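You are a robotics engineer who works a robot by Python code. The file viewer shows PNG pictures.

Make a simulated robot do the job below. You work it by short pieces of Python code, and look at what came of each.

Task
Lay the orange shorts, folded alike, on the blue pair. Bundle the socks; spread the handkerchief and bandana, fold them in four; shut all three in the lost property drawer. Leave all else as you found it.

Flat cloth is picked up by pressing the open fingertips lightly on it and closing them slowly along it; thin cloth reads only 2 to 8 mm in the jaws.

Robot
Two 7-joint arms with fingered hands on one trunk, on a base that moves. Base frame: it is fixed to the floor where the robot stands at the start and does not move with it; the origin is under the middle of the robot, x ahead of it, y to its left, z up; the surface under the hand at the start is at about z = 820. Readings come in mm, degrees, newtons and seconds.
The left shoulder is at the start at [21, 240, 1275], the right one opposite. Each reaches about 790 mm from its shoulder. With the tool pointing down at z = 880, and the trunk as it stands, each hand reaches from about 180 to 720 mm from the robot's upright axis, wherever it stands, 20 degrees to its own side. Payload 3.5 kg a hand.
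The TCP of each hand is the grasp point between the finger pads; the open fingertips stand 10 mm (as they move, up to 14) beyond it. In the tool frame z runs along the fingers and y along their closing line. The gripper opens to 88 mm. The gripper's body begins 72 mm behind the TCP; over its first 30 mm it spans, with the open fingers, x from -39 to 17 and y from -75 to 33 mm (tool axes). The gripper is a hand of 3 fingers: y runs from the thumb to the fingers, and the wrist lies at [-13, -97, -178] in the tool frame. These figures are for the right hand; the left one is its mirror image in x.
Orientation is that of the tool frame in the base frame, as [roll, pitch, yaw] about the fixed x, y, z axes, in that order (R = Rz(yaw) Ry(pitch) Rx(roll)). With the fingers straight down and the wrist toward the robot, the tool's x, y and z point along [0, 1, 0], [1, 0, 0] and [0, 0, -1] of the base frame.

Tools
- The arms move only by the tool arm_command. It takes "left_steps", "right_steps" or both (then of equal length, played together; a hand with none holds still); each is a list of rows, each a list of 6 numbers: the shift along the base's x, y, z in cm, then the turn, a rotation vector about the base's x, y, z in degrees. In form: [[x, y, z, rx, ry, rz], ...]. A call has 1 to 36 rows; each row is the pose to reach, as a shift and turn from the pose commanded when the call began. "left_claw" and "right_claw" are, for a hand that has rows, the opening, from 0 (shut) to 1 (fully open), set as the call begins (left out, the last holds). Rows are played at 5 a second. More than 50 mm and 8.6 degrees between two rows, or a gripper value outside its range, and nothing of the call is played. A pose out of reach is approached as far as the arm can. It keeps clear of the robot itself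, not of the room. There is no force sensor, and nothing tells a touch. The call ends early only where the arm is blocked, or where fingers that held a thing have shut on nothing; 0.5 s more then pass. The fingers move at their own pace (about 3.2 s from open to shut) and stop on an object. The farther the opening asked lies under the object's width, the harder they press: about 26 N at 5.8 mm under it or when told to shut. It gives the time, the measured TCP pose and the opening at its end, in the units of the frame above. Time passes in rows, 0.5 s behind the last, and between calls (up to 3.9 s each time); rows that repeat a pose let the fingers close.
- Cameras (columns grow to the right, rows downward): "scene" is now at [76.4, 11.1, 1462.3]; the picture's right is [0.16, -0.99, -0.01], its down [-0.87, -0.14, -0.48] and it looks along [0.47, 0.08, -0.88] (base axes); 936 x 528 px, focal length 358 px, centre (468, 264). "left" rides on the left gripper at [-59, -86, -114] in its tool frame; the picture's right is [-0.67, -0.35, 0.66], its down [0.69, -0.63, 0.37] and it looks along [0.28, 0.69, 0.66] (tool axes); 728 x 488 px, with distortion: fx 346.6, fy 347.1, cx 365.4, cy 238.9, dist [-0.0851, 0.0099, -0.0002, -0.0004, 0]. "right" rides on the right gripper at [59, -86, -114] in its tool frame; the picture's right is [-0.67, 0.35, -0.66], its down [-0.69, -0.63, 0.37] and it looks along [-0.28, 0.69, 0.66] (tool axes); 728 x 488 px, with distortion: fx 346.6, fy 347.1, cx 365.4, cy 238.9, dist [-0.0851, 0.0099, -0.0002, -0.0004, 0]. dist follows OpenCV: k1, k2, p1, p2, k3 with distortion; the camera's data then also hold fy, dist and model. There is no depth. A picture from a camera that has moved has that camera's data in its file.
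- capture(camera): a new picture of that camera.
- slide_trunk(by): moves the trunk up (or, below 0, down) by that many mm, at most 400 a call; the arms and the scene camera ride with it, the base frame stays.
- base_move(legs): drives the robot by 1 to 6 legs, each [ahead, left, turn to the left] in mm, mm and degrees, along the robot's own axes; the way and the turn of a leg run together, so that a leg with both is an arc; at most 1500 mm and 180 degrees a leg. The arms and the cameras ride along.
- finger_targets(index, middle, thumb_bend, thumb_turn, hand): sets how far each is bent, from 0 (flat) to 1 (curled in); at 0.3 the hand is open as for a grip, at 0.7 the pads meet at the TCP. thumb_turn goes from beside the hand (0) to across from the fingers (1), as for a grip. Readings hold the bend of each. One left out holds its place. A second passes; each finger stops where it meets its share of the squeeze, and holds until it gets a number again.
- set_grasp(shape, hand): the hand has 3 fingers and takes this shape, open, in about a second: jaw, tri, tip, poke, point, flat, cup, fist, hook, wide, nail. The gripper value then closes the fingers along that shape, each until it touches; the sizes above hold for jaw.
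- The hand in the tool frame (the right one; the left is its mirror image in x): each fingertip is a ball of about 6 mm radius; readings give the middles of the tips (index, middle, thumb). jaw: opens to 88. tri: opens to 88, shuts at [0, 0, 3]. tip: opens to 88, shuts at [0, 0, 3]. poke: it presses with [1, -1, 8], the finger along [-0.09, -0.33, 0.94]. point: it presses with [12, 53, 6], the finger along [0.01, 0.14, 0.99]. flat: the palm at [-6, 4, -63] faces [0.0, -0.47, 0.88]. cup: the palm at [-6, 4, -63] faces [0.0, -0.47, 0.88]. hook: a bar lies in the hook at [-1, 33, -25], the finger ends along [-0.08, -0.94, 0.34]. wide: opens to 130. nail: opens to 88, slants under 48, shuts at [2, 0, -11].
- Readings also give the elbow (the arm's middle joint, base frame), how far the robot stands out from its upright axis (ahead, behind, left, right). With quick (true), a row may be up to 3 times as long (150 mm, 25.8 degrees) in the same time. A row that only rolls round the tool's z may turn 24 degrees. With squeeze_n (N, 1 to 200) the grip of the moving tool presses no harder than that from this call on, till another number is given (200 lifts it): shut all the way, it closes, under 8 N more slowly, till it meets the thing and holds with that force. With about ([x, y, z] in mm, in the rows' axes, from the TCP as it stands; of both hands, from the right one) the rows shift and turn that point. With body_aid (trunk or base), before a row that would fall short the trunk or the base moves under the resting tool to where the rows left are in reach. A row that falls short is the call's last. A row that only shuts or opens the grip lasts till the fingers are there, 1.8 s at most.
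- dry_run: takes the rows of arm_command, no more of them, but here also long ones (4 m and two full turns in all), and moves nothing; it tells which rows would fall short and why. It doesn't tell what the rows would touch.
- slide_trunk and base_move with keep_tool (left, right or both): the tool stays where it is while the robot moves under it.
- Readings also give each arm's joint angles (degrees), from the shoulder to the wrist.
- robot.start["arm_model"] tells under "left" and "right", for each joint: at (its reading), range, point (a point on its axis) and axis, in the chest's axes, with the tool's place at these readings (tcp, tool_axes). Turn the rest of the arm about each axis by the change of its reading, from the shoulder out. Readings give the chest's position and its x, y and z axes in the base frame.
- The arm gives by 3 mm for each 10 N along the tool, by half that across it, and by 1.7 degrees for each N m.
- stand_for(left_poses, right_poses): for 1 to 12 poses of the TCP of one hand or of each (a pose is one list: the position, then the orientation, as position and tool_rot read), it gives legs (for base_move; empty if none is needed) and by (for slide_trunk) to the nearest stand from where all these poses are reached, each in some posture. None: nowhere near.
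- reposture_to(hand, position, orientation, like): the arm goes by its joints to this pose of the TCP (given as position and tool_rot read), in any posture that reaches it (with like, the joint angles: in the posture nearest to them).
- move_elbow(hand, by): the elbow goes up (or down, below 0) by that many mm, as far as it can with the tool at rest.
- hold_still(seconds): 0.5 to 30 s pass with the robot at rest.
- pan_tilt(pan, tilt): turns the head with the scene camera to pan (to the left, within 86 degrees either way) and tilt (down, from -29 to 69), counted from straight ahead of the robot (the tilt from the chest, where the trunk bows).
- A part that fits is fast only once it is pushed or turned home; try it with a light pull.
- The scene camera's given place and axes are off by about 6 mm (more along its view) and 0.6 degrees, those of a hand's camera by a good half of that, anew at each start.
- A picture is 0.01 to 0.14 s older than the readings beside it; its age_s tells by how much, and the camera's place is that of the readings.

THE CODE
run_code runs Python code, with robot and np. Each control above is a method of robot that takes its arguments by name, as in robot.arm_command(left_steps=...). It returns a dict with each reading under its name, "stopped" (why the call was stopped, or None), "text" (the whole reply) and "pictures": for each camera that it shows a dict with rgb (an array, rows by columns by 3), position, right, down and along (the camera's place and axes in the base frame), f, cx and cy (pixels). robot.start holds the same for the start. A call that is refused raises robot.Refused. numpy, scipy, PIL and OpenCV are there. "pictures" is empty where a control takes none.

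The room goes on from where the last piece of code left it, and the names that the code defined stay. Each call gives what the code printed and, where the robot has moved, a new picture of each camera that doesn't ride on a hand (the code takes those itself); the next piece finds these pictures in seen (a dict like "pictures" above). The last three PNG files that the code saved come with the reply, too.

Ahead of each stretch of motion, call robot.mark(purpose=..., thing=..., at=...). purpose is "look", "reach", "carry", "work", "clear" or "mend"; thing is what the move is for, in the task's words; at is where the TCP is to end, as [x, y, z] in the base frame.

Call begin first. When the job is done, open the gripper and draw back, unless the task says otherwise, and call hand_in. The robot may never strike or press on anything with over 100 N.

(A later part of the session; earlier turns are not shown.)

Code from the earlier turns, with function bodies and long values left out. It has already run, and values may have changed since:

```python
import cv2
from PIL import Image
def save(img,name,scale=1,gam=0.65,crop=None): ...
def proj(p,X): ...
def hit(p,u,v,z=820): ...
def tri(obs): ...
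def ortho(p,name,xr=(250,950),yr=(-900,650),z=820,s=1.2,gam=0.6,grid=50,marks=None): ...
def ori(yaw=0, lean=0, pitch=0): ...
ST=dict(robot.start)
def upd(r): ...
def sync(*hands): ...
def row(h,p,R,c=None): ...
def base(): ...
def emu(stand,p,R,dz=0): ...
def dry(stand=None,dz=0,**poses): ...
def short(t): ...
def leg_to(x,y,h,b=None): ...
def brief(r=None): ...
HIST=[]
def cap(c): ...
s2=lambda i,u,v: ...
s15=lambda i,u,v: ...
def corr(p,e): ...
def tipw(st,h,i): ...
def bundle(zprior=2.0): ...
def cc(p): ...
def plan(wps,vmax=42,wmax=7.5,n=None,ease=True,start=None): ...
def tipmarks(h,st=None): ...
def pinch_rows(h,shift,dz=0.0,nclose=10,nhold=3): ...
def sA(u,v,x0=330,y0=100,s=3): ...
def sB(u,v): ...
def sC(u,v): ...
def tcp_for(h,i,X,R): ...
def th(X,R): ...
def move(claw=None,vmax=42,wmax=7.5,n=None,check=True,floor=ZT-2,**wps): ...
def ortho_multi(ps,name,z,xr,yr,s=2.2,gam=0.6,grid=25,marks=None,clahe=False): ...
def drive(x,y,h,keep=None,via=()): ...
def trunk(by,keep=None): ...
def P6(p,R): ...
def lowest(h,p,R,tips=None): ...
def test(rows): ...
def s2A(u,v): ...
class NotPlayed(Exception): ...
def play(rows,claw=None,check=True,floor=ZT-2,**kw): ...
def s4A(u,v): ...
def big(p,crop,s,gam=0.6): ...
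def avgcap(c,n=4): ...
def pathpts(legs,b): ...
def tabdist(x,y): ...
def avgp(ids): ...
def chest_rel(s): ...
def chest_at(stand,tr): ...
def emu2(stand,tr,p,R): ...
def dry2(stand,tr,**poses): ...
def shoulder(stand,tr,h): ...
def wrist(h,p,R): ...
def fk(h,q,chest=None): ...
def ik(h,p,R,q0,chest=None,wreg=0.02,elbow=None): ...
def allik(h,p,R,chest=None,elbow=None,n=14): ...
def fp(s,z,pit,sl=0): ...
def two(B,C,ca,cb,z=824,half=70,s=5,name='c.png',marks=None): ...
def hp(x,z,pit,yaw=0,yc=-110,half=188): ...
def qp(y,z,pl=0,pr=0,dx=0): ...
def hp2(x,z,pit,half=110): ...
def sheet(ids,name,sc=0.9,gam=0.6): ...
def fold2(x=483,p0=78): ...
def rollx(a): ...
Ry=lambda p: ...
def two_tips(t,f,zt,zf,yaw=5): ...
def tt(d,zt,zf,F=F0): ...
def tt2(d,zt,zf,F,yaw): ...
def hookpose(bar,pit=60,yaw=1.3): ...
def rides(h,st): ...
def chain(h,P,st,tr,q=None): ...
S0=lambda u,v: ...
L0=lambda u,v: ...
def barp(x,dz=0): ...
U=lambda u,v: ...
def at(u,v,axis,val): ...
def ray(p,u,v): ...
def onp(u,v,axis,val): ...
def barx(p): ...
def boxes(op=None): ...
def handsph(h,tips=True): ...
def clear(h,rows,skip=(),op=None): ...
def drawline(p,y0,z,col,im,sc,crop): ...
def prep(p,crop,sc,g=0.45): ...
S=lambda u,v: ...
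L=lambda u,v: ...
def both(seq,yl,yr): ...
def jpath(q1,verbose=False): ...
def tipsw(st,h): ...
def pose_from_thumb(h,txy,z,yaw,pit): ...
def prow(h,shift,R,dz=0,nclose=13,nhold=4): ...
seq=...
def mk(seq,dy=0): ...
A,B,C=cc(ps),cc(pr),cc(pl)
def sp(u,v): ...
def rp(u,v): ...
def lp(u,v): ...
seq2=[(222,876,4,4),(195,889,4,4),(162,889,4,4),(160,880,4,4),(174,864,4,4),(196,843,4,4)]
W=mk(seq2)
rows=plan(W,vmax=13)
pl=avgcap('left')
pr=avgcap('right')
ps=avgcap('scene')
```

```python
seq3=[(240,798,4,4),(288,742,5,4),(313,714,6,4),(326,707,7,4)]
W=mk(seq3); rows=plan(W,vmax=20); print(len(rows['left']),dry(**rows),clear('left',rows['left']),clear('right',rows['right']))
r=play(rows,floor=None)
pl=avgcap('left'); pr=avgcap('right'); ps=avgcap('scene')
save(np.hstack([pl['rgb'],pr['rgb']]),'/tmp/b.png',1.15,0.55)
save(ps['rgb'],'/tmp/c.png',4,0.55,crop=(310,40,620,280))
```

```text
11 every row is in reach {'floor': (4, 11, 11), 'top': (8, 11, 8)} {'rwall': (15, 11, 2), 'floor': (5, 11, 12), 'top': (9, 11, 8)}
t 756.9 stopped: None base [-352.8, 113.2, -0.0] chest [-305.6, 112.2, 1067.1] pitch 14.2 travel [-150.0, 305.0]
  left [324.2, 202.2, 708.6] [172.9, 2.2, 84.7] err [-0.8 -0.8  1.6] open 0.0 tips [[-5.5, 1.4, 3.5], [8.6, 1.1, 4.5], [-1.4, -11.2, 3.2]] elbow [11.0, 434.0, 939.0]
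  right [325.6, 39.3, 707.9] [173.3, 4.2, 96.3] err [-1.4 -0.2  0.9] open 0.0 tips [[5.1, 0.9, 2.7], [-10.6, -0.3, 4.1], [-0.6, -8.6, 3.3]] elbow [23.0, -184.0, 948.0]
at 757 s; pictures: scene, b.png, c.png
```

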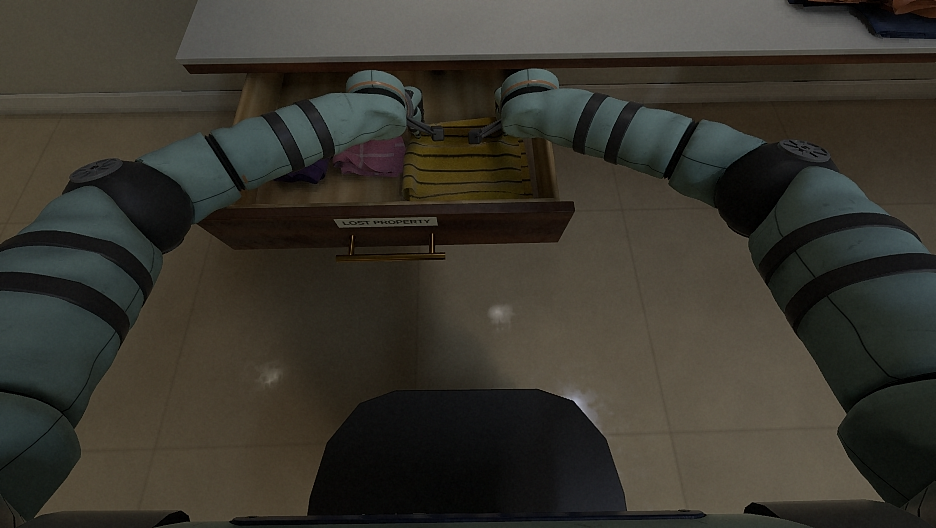

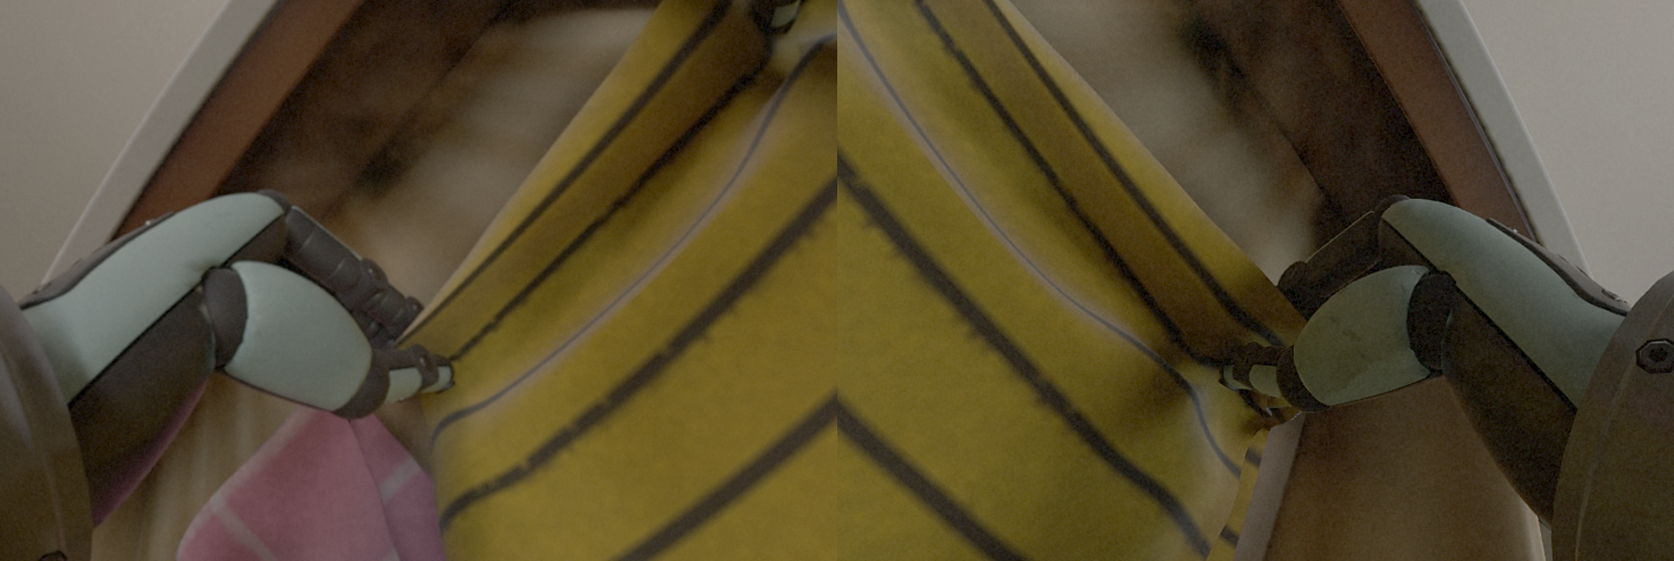

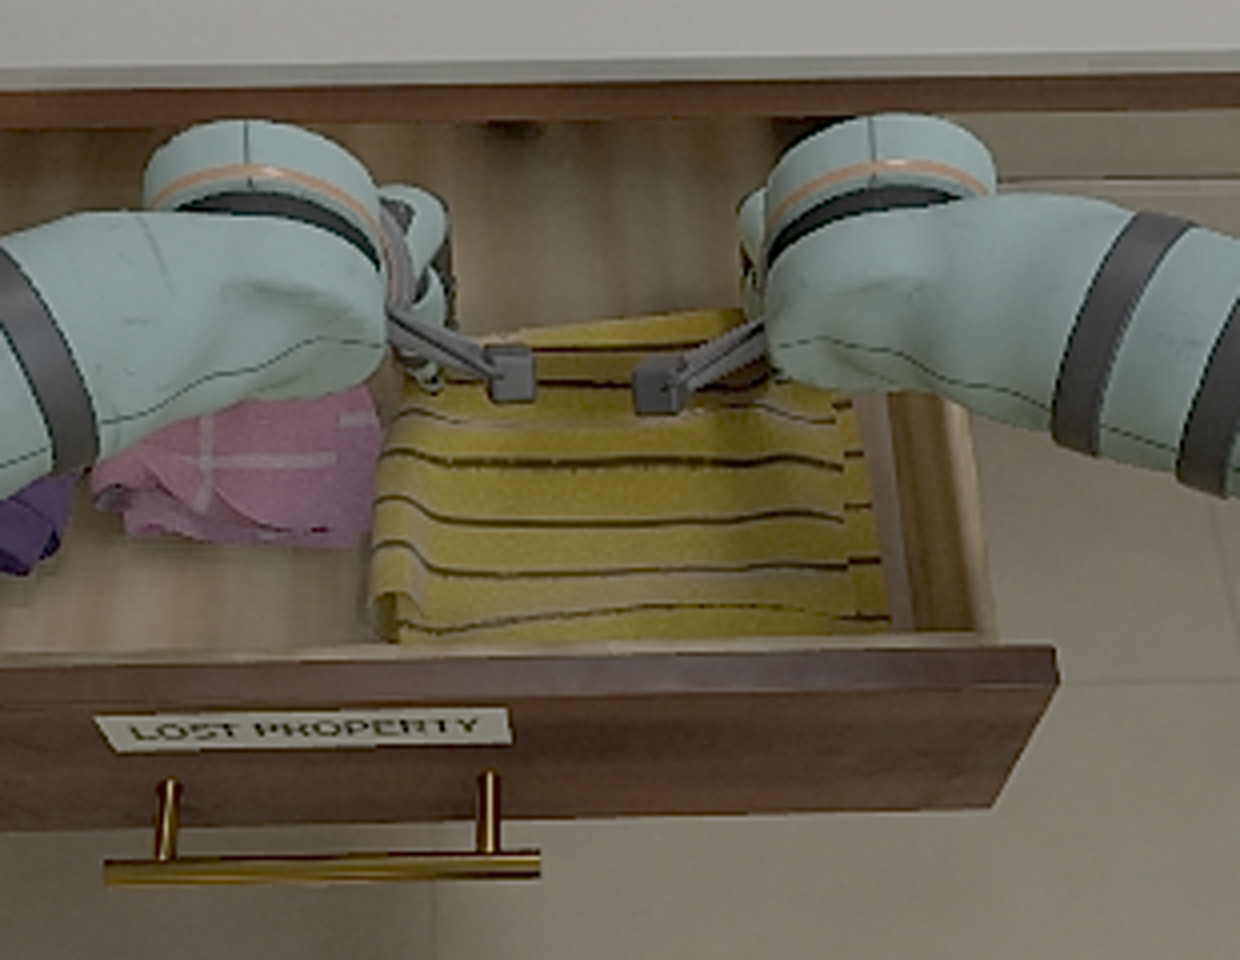

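```python
W=mk([(337,711,13,4),(335,723,17,4)]); rows=plan(W,n=12,ease=False); print(len(rows['left']),dry(**rows),clear('left',rows['left']),clear('right',rows['right']))
print([np.round(p).tolist() for p,R in rows['left']])
```

```text
12 every row is in reach {'floor': (4, 1, 11), 'top': (-4, 11, 8)} {'rwall': (13, 7, 2), 'floor': (5, 2, 12), 'top': (-3, 11, 8)}
[[328.0, 203.0, 707.0], [330.0, 203.0, 707.0], [332.0, 203.0, 708.0], [334.0, 203.0, 708.0], [335.0, 203.0, 709.0], [336.0, 203.0, 710.0], [336.0, 203.0, 711.0], [336.0, 203.0, 712.0], [336.0, 203.0, 714.0], [336.0, 203.0, 717.0], [335.0, 203.0, 720.0], [334.0, 203.0, 723.0]]
at 757 s; pictures: scene
```

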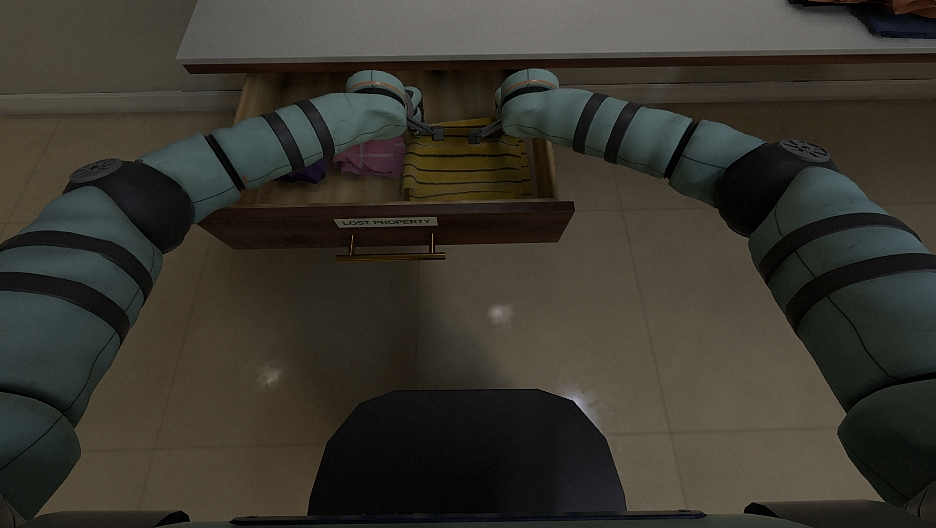

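```python
W=mk([(332,714,11,4),(329,723,14,4)]); rows=plan(W,n=12,ease=False); cl=(clear('left',rows['left']),clear('right',rows['right'])); print(dry(**rows),cl)
assert min(c['top'][0] for c in cl)>=0
robot.mark(purpose='clear',thing='bandana',at=[330,40,723])
r=play(rows,claw={'left':0.75,'right':0.75},floor=None)
pl=avgcap('left'); pr=avgcap('right'); ps=avgcap('scene')
save(np.hstack([pl['rgb'],pr['rgb']]),'/tmp/b.png',1.15,0.55)
```

```text
every row is in reach ({'floor': (5, 1, 11), 'top': (-2, 9, 8)}, {'rwall': (15, 1, 2), 'floor': (5, 1, 12), 'top': (0, 10, 8)})
Traceback (most recent call last):
  File "code244", line 2, in <module>
    assert min(c['top'][0] for c in cl)>=0
           ^^^^^^^^^^^^^^^^^^^^^^^^^^^^^^^
AssertionError
at 757 s; pictures: scene
```

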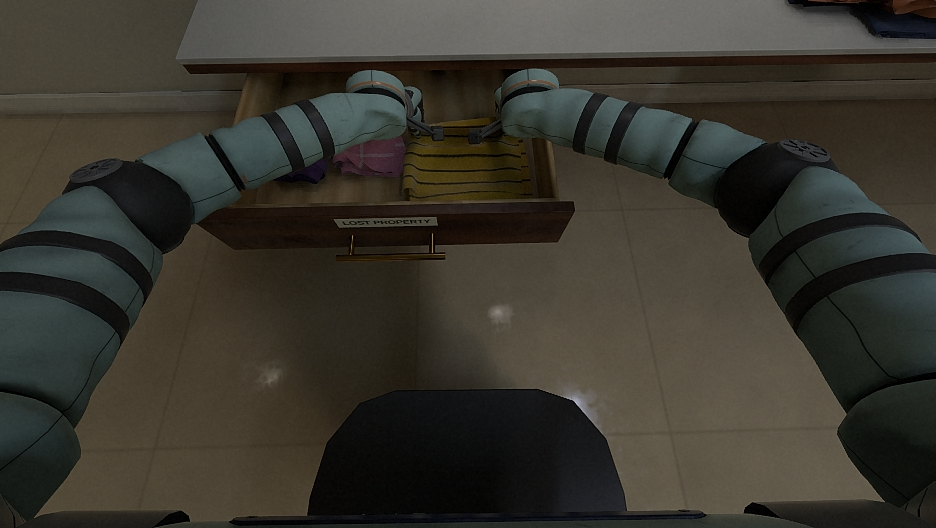

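```python
W=mk([(330,713,12,4),(327,721,15,4)]); rows=plan(W,n=12,ease=False); cl=(clear('left',rows['left']),clear('right',rows['right'])); print(cl)
assert min(c['top'][0] for c in cl)>=1
robot.mark(purpose='clear',thing='bandana',at=[328,40,721])
r=play(rows,claw={'left':0.75,'right':0.75},floor=None)
pl=avgcap('left'); pr=avgcap('right'); ps=avgcap('scene')
save(np.hstack([pl['rgb'],pr['rgb']]),'/tmp/b.png',1.15,0.55)
```

```text
({'floor': (5, 1, 11), 'top': (1, 9, 8)}, {'rwall': (15, 5, 2), 'floor': (5, 1, 12), 'top': (3, 9, 8)})
t 760.0 stopped: None base [-352.8, 113.2, -0.0] chest [-304.3, 112.3, 1066.8] pitch 14.3 travel [-150.0, 305.0]
  left [325.4, 203.1, 721.4] [165.0, 2.4, 84.4] err [-0.6  0.1  0.4] open 65.7 tips [[-5.2, 39.1, 3.0], [8.3, 39.5, 3.1], [-0.1, -40.2, 2.5]] elbow [-0.0, 448.0, 928.0]
  right [327.3, 39.9, 721.1] [165.2, 3.8, 95.5] err [-0.7  0.4  0.1] open 64.8 tips [[4.7, 39.3, 3.4], [-8.8, 39.5, 3.7], [0.2, -40.3, 1.5]] elbow [15.0, -199.0, 938.0]
at 760 s; pictures: scene, b.png
```

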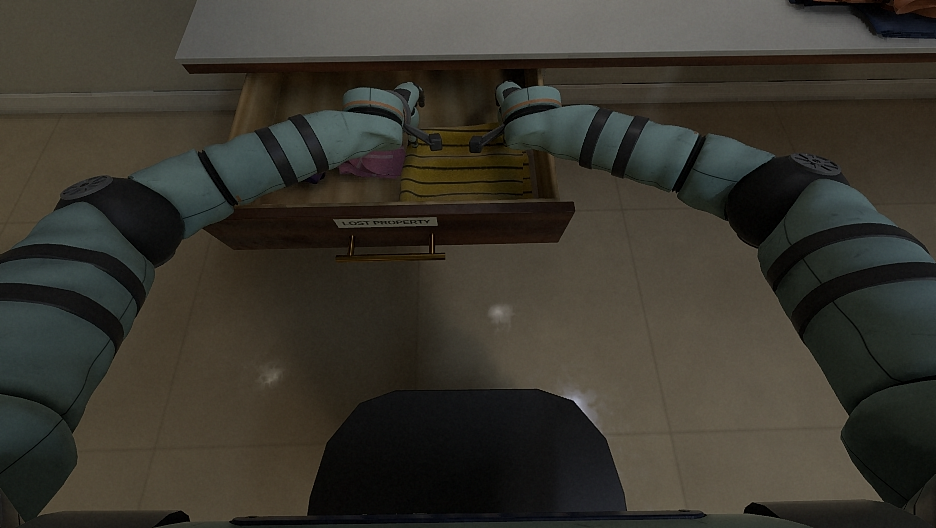

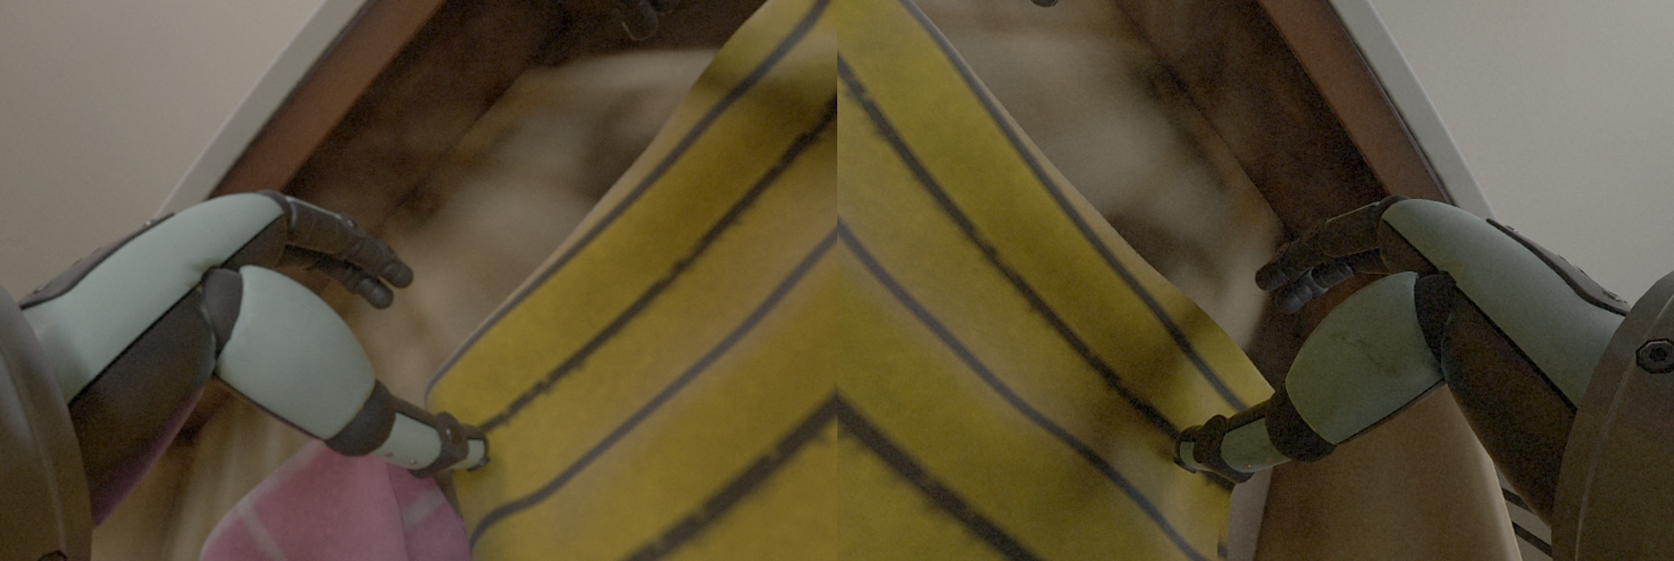

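```python
W=dict(left=[(np.array([318,203,738.]),ori(-5,2,13)),(np.array([295,205,780.]),ori(-5,0,5)),(np.array([245,225,850.]),ori(0,0,-5))],
       right=[(np.array([320,40,738.]),ori(7,4,13)),(np.array([297,40,780.]),ori(7,2,5)),(np.array([245,20,850.]),ori(0,0,-5))])
rows=plan(W,vmax=25); cl=(clear('left',rows['left']),clear('right',rows['right'])); print(cl,dry(**rows))
robot.mark(purpose='clear',thing='bandana',at=[245,20,850])
r=play(rows,floor=None)
pl=avgcap('left'); pr=avgcap('right'); ps=avgcap('scene')
save(np.hstack([pl['rgb'],pr['rgb']]),'/tmp/b.png',1.15,0.55)
ortho_multi([pl,pr],'/tmp/c.png',697,(110,400),(-40,380),s=1.9,gam=0.5)
```

```text
({'floor': (17, 1, 12), 'top': (4, 1, 8)}, {'rwall': (22, 1, 2), 'floor': (17, 1, 12), 'top': (6, 1, 8)}) every row is in reach
t 762.0 stopped: None base [-352.8, 113.2, -0.0] chest [-304.0, 112.2, 1066.3] pitch 14.3 travel [-150.0, 305.0]
  left [244.7, 225.4, 850.3] [-175.0, 0.0, 90.0] err [-0.3  0.4  0.3] open 65.7 tips [[-5.2, 39.1, 3.0], [8.3, 39.5, 3.1], [-0.1, -40.2, 2.5]] elbow [16.0, 486.0, 1017.0]
  right [245.0, 19.6, 850.2] [-175.1, 0.1, 89.8] err [-0.  -0.4  0.2] open 64.8 tips [[4.7, 39.3, 3.4], [-8.8, 39.5, 3.7], [0.2, -40.3, 1.5]] elbow [26.0, -247.0, 1022.0]
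at 762 s; pictures: scene, b.png, c.png
```

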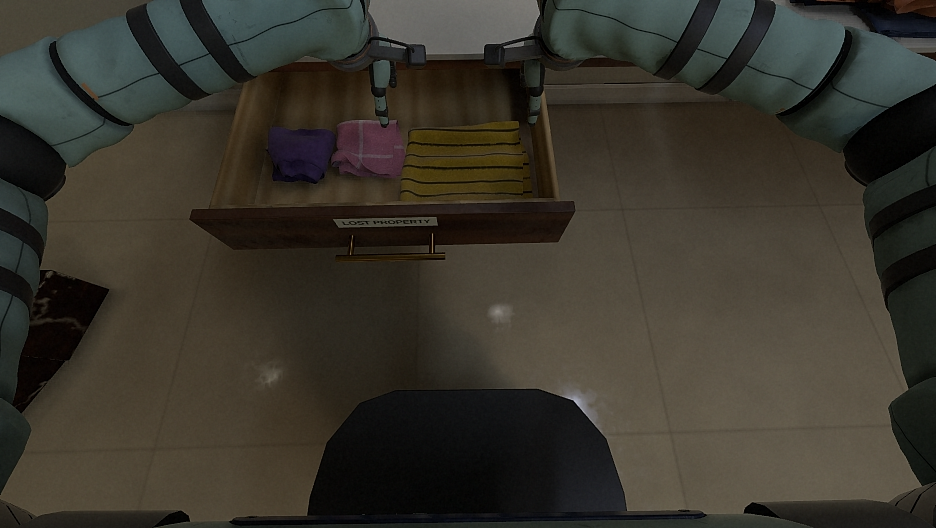

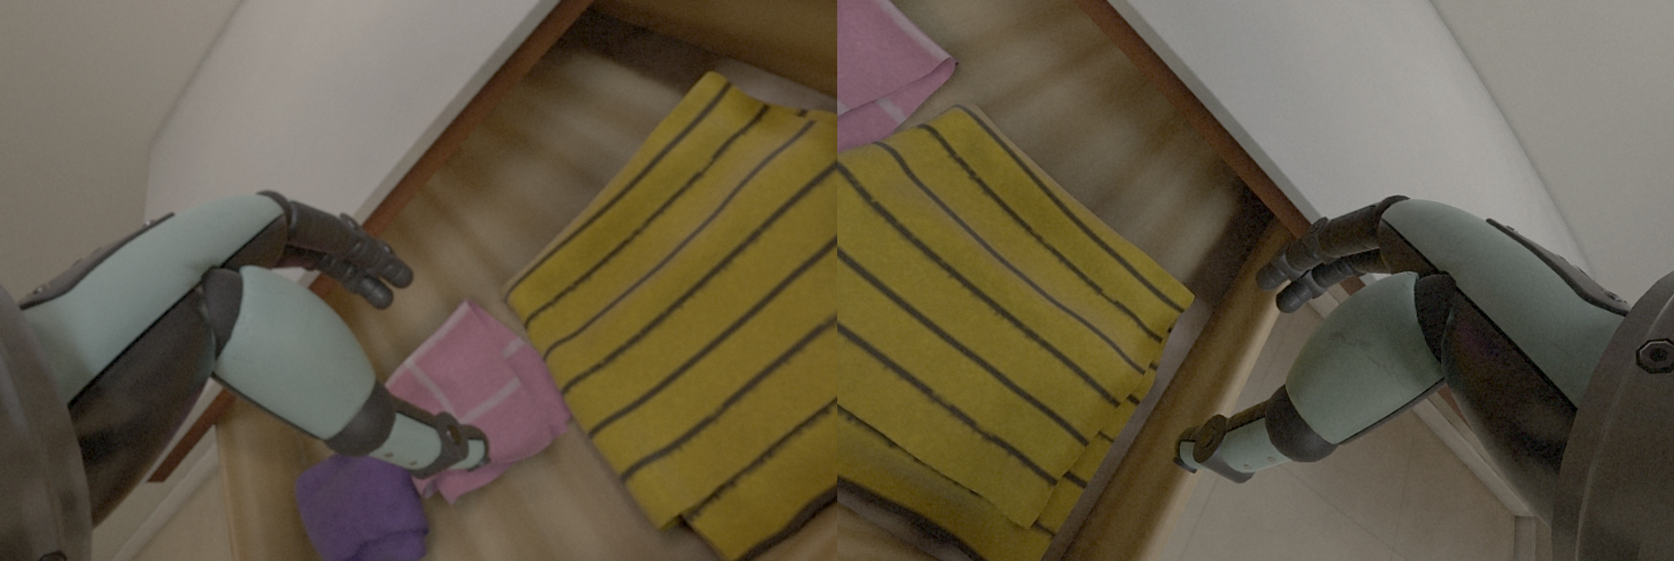

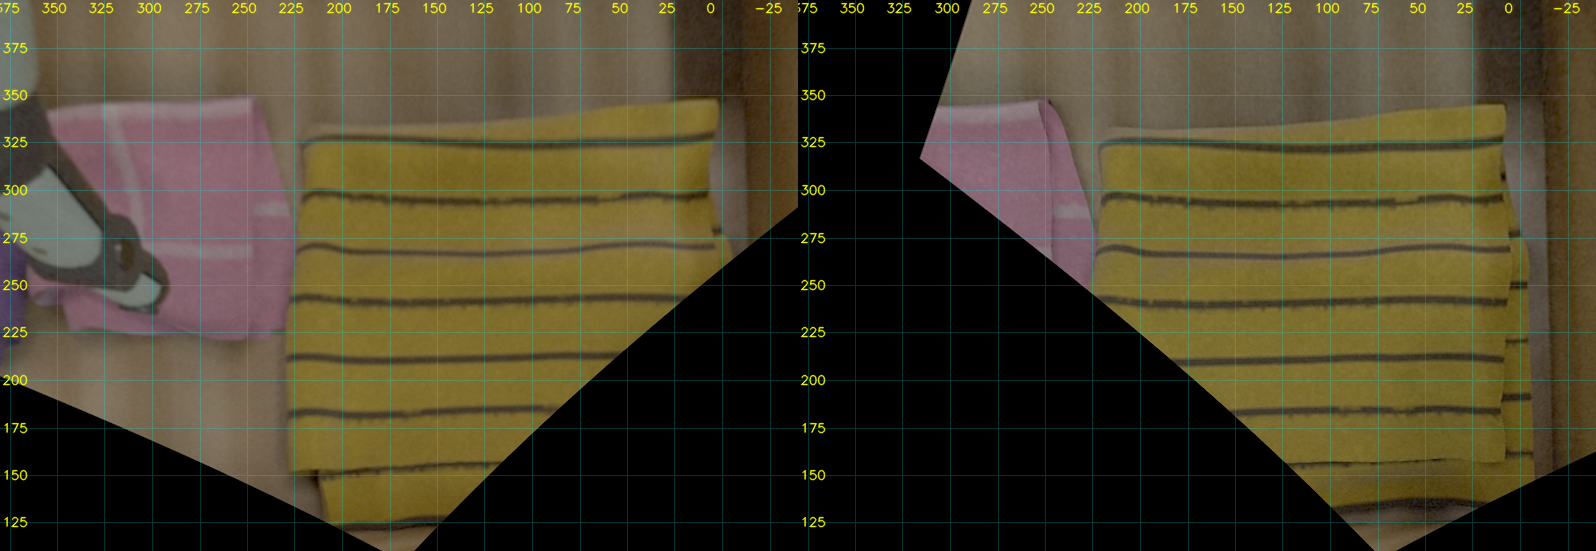

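```python
ps=avgcap('scene',10); pl=avgcap('left',8); pr=avgcap('right',8)
A,B,C=cc(ps),cc(pr),cc(pl)
from scipy.ndimage import map_coordinates, gaussian_filter1d
from scipy.signal import find_peaks
def prof(cam,y,z,xs):
    g=cam['rgb'].astype(float).sum(2); v=0
    for dy in (-4,-2,0,2,4):
        uv=np.array([proj(cam,np.array([x,y+dy,z])) for x in xs]); v=v+map_coordinates(g,[uv[:,1],uv[:,0]],order=1,mode='nearest')
    return v
xs=np.arange(170,345,0.5)
for y in (15,40,70,100,130,160,190):
    H=B if y<120 else C
    out=[]
    pa=prof(A,y,697,xs); pb=prof(H,y,697,xs)
    ia=find_peaks(-gaussian_filter1d(pa,2),prominence=pa.mean()*0.12,distance=30)[0]; ib=find_peaks(-gaussian_filter1d(pb,2),prominence=pb.mean()*0.12,distance=30)[0]
    for j in ib:
        xb=xs[j]; k=ia[np.argmin(abs(xs[ia]-xb-3))]; xa=xs[k]
        sa=(xa-A['position'][0])/(A['position'][2]-697); sb=(xb-H['position'][0])/(H['position'][2]-697)
        out.append((round(xb),round(697+(xa-xb)/(sa-sb)-692)))
    print(y,out)
save(ps['rgb'],'/tmp/a.png',7,0.55,crop=(310,105,430,195))
save(pl['rgb'],'/tmp/b.png',4,0.55,crop=(300,240,540,460))
```

```text
15 [(184, 7), (212, 6), (241, 5), (269, 9), (296, 8), (326, 17)]
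40 [(185, 8), (212, 7), (242, 6), (270, 11), (296, 6), (324, 15)]
70 [(184, 9), (212, 4), (242, 6), (268, 12), (294, 6), (323, 20)]
100 [(184, 10), (212, 4), (242, 5), (266, 12), (293, 6), (322, 20)]
130 [(184, 8), (212, 2), (242, 4), (266, 6), (294, 2), (324, 15)]
160 [(182, 7), (210, 3), (241, 5), (267, 5), (294, 2), (326, 17)]
190 [(182, 7), (210, 3), (241, 9), (268, 4), (296, 2), (328, 16)]
at 762 s; pictures: a.png, b.png
```

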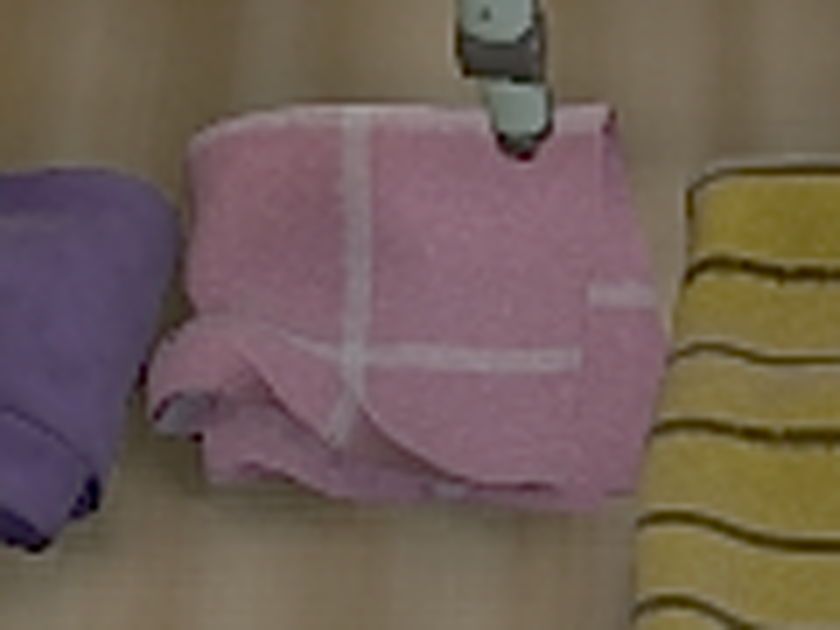

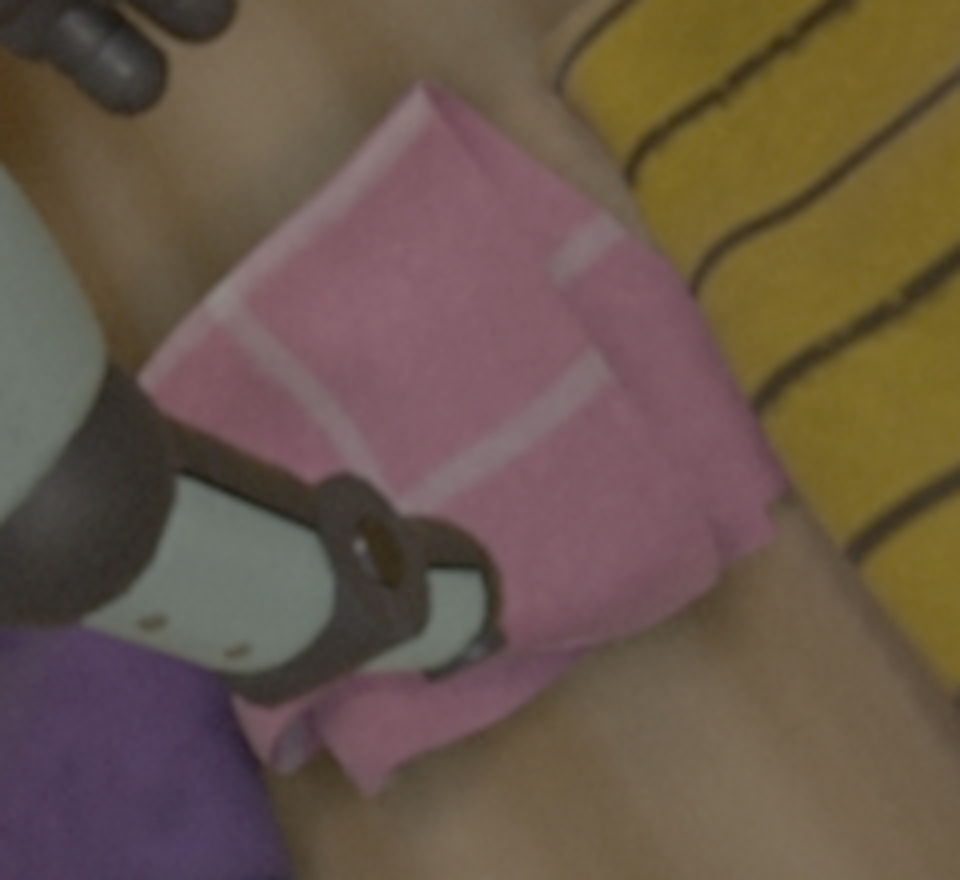

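```python
d={}
for p in HIST:
    t=p['st']['time_s']
    if 555<t<668: d[(t,p['cam'])]=p['id']
print(d)
ids=[i for (t,c),i in d.items() if c=='left'][-12:]
ims=[]
for i in ids:
    a=(255*(HIST[i]['rgb']/255.)**0.55).astype(np.uint8); a=cv2.resize(a,None,fx=0.72,fy=0.72); cv2.putText(a,str(i),(10,25),0,0.8,(255,255,255),2); ims.append(a)
while len(ims)%3: ims.append(np.zeros_like(ims[0]))
Image.fromarray(np.vstack([np.hstack(ims[k:k+3]) for k in range(0,len(ims),3)])).save('/tmp/a.png')
ids=[i for (t,c),i in d.items() if c=='scene']
ims=[]
for i in ids[-12:]:
    a=(255*(HIST[i]['rgb']/255.)**0.55).astype(np.uint8)[0:340,330:780].copy(); cv2.putText(a,str(i),(10,25),0,0.8,(255,255,255),2); ims.append(a)
while len(ims)%4: ims.append(np.zeros_like(ims[0]))
Image.fromarray(np.vstack([np.hstack(ims[k:k+4]) for k in range(0,len(ims),4)])).save('/tmp/b.png')
```

```text
{(557.3, 'left'): 525, (557.3, 'scene'): 528, (566.1, 'left'): 530, (572.6, 'left'): 532, (575.9, 'left'): 534, (575.9, 'scene'): 537, (586.0, 'left'): 539, (586.0, 'scene'): 542, (593.9, 'left'): 545, (593.9, 'scene'): 548, (602.8, 'left'): 550, (608.8, 'left'): 552, (612.8, 'left'): 554, (612.8, 'scene'): 557, (612.8, 'right'): 559, (624.5, 'left'): 561, (624.5, 'scene'): 564, (630.9, 'left'): 566, (630.9, 'scene'): 569, (639.0, 'left'): 571, (643.9, 'left'): 573, (643.9, 'scene'): 576, (657.3, 'left'): 578, (657.3, 'scene'): 581, (665.5, 'left'): 594, (665.5, 'scene'): 590}
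at 762 s; pictures: a.png, b.png
```

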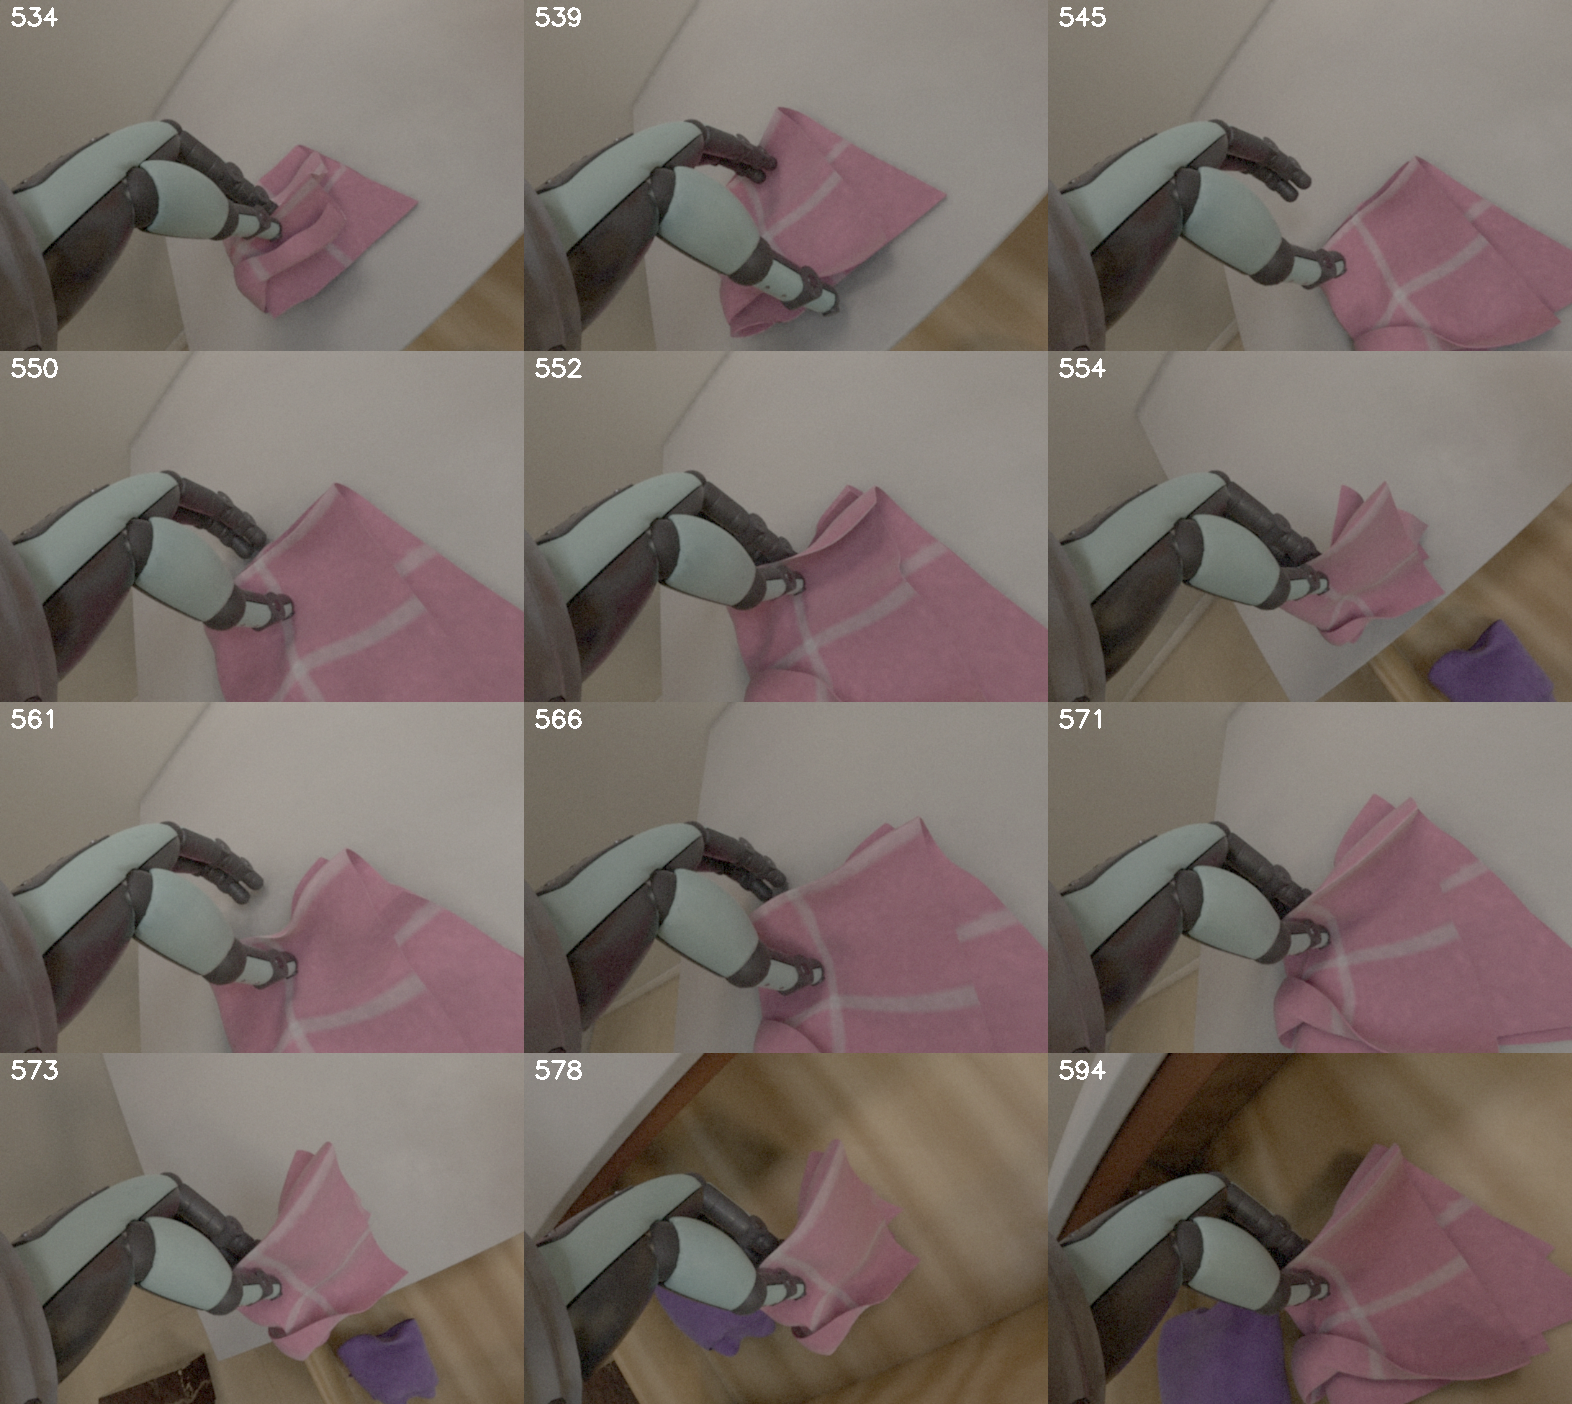

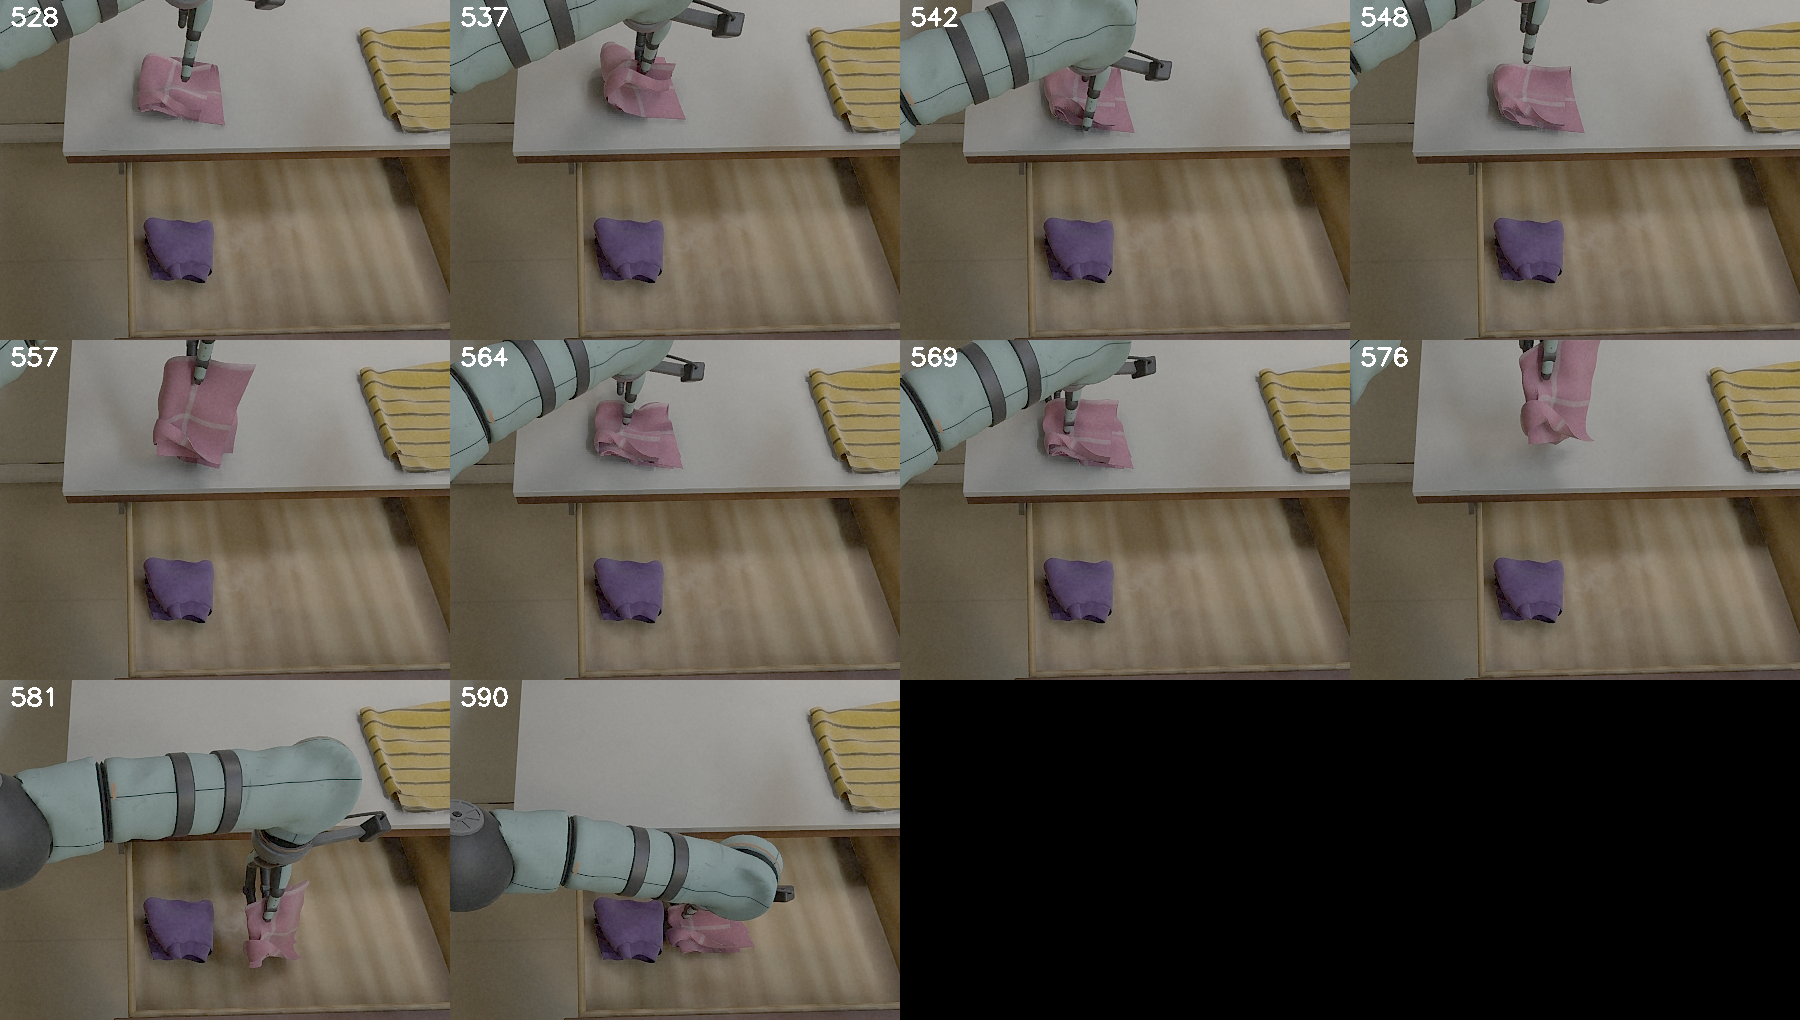

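```python
def s7(u,v): return (310+(u+0.5)/7-0.5,105+(v+0.5)/7-0.5)
def l4(u,v): return (300+(u+0.5)/4-0.5,240+(v+0.5)/4-0.5)
for nm,a,b in [('mouth',(158,425),(275,768)),('inner corner',(210,483),(370,795)),('far right corner',(610,107),(425,83)),('stripe end',(580,358),(603,360)),('far stripe',(355,118),(222,305)),('cross',(352,356),(395,500))]:
    print(nm,tri([(A,*s7(*a)),(C,*l4(*b))]))
old=[p for p in HIST if p['st']['time_s']==694.1]
sc_old=dict([p for p in old if p['cam']=='scene'][-1]); sc_old['rgb']=np.mean([p['rgb'] for p in old if p['cam']=='scene'],0).astype(np.uint8)
l_old=dict([p for p in old if p['cam']=='left'][-1]); l_old['rgb']=np.mean([p['rgb'] for p in old if p['cam']=='left'],0).astype(np.uint8)
s728=[p for p in HIST if p['st']['time_s']==728.2 and p['cam']=='scene']; s_b=dict(s728[-1]); s_b['rgb']=np.mean([p['rgb'] for p in s728],0).astype(np.uint8)
ortho_multi([sc_old,s_b,ps],'/tmp/a.png',712,(190,350),(230,380),s=3.6,gam=0.5,clahe=True)
ortho_multi([sc_old,s_b,ps],'/tmp/b.png',722,(190,350),(230,380),s=3.6,gam=0.5,clahe=True)
```

```text
mouth (array([237.22082862, 349.75741935, 711.70002794]), [array([-0.7, -0.5]), array([ 1.7, -0. ])])
inner corner (array([224.26454036, 336.81610226, 704.24362543]), [array([-0.3, -0.2]), array([ 0.8, -0.1])])
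far right corner (array([335.88422448, 240.24084918, 715.29516907]), [array([-0.1, -0. ]), array([ 0.2, -0.1])])
stripe end (array([268.44508719, 247.06112038, 696.83873874]), [array([-0.2, -0. ]), array([ 0.3, -0.1])])
far stripe (array([319.14687342, 302.8591974 , 729.83257707]), [array([-0.3, -0.3]), array([0.8, 0. ])])
cross (array([277.05750591, 310.32121237, 686.91334644]), [array([0.1, 0.1]), array([-0.2,  0. ])])
at 762 s; pictures: a.png, b.png
```

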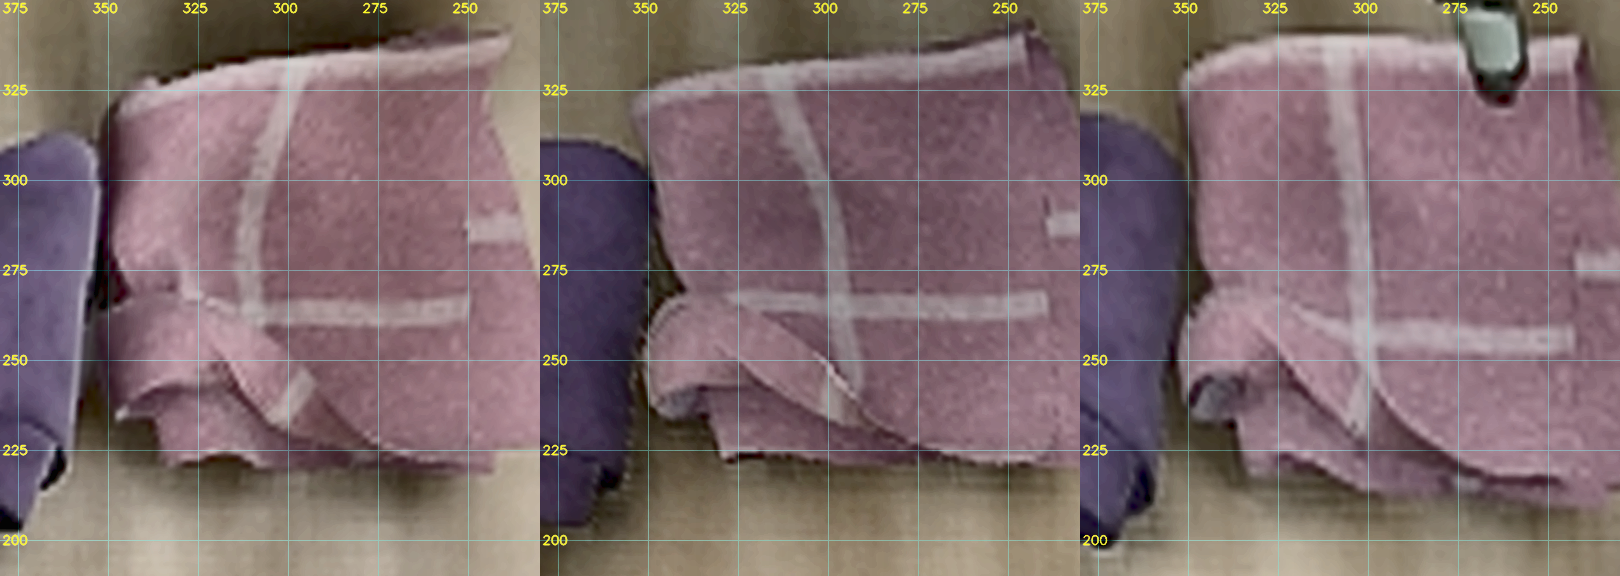

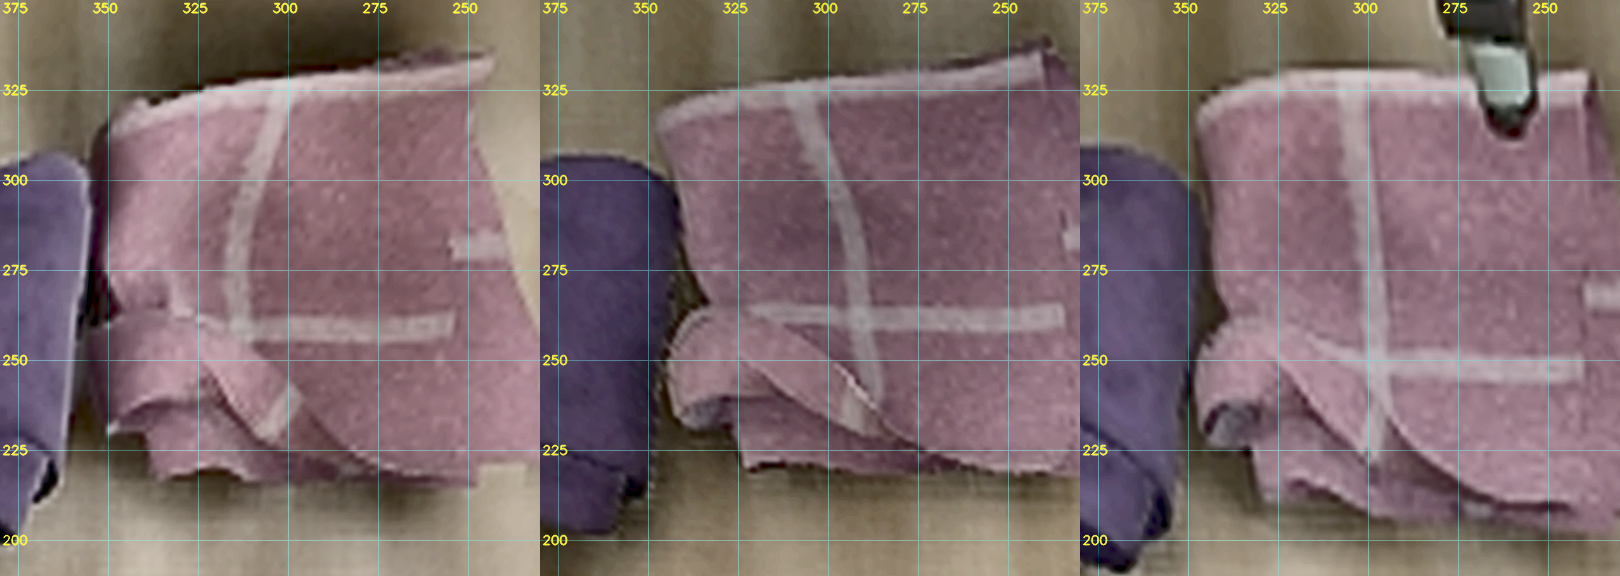

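```python
F=np.array([305,327,0.]); YW=-8
Ph=tt2(28.5,730,725,F,YW); Pc=tt2(28.5,705,699.5,F,YW); Pe=tt2(100,704.5,698.8,F,YW)
for P in (Ph,Pc,Pe): print(np.round(P[0],1),np.round(P[1].as_euler('xyz',degrees=True),1))
W=dict(left=[(np.array([270,305,800.]),ori(-5,0,-8)),Ph],right=[(np.array([190,-70,880.]),ori(0,0,0)),(np.array([140,-130,890.]),ori(0,0,0))])
rows=plan(W,vmax=22); print(len(rows['left']),dry(**rows),clear('left',rows['left']+[Pc]),dry(left=[Pc,Pe]))
robot.mark(purpose='mend',thing='handkerchief: turned-up hem',at=[float(v) for v in Pc[0]])
r=play(rows,claw={'left':0.17,'right':1.0},floor=None)
print(np.round(tipsw(ST,'left'),1).tolist())
pl=avgcap('left',6); ps=avgcap('scene',6)
save(pl['rgb'],'/tmp/b.png',2,0.55)
```

```text
[291.3 328.9 730.2] [-170.7    0.    82. ]
[291.4 328.9 704.9] [-169.7    0.    82. ]
[255.6 333.9 704.3] [-176.9    0.    82. ]
10 every row is in reach {'floor': (-3, 11, 11), 'top': (14, 9, 8)} every row is in reach
t 765.0 stopped: None base [-352.8, 113.2, -0.0] chest [-304.7, 111.8, 1066.4] pitch 14.3 travel [-150.0, 305.0]
  left [291.0, 328.1, 730.6] [-170.9, 0.1, 82.0] err [-0.3 -0.8  0.4] open 14.1 tips [[-4.7, 12.9, 2.9], [9.3, 12.9, 2.8], [-0.1, -14.2, 3.0]] elbow [-15.0, 509.0, 962.0]
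  right [139.6, -129.6, 889.9] [179.9, 0.2, 90.0] err [-0.4  0.4 -0.1] open 85.7 tips [[4.8, 49.2, 1.7], [-9.5, 50.1, 4.1], [0.1, -49.6, 0.6]] elbow [-105.0, -390.0, 1080.0]
[[302.5, 321.7, 725.7], [304.5, 335.6, 725.8], [276.6, 330.0, 729.9]]
at 765 s; pictures: scene, b.png
```

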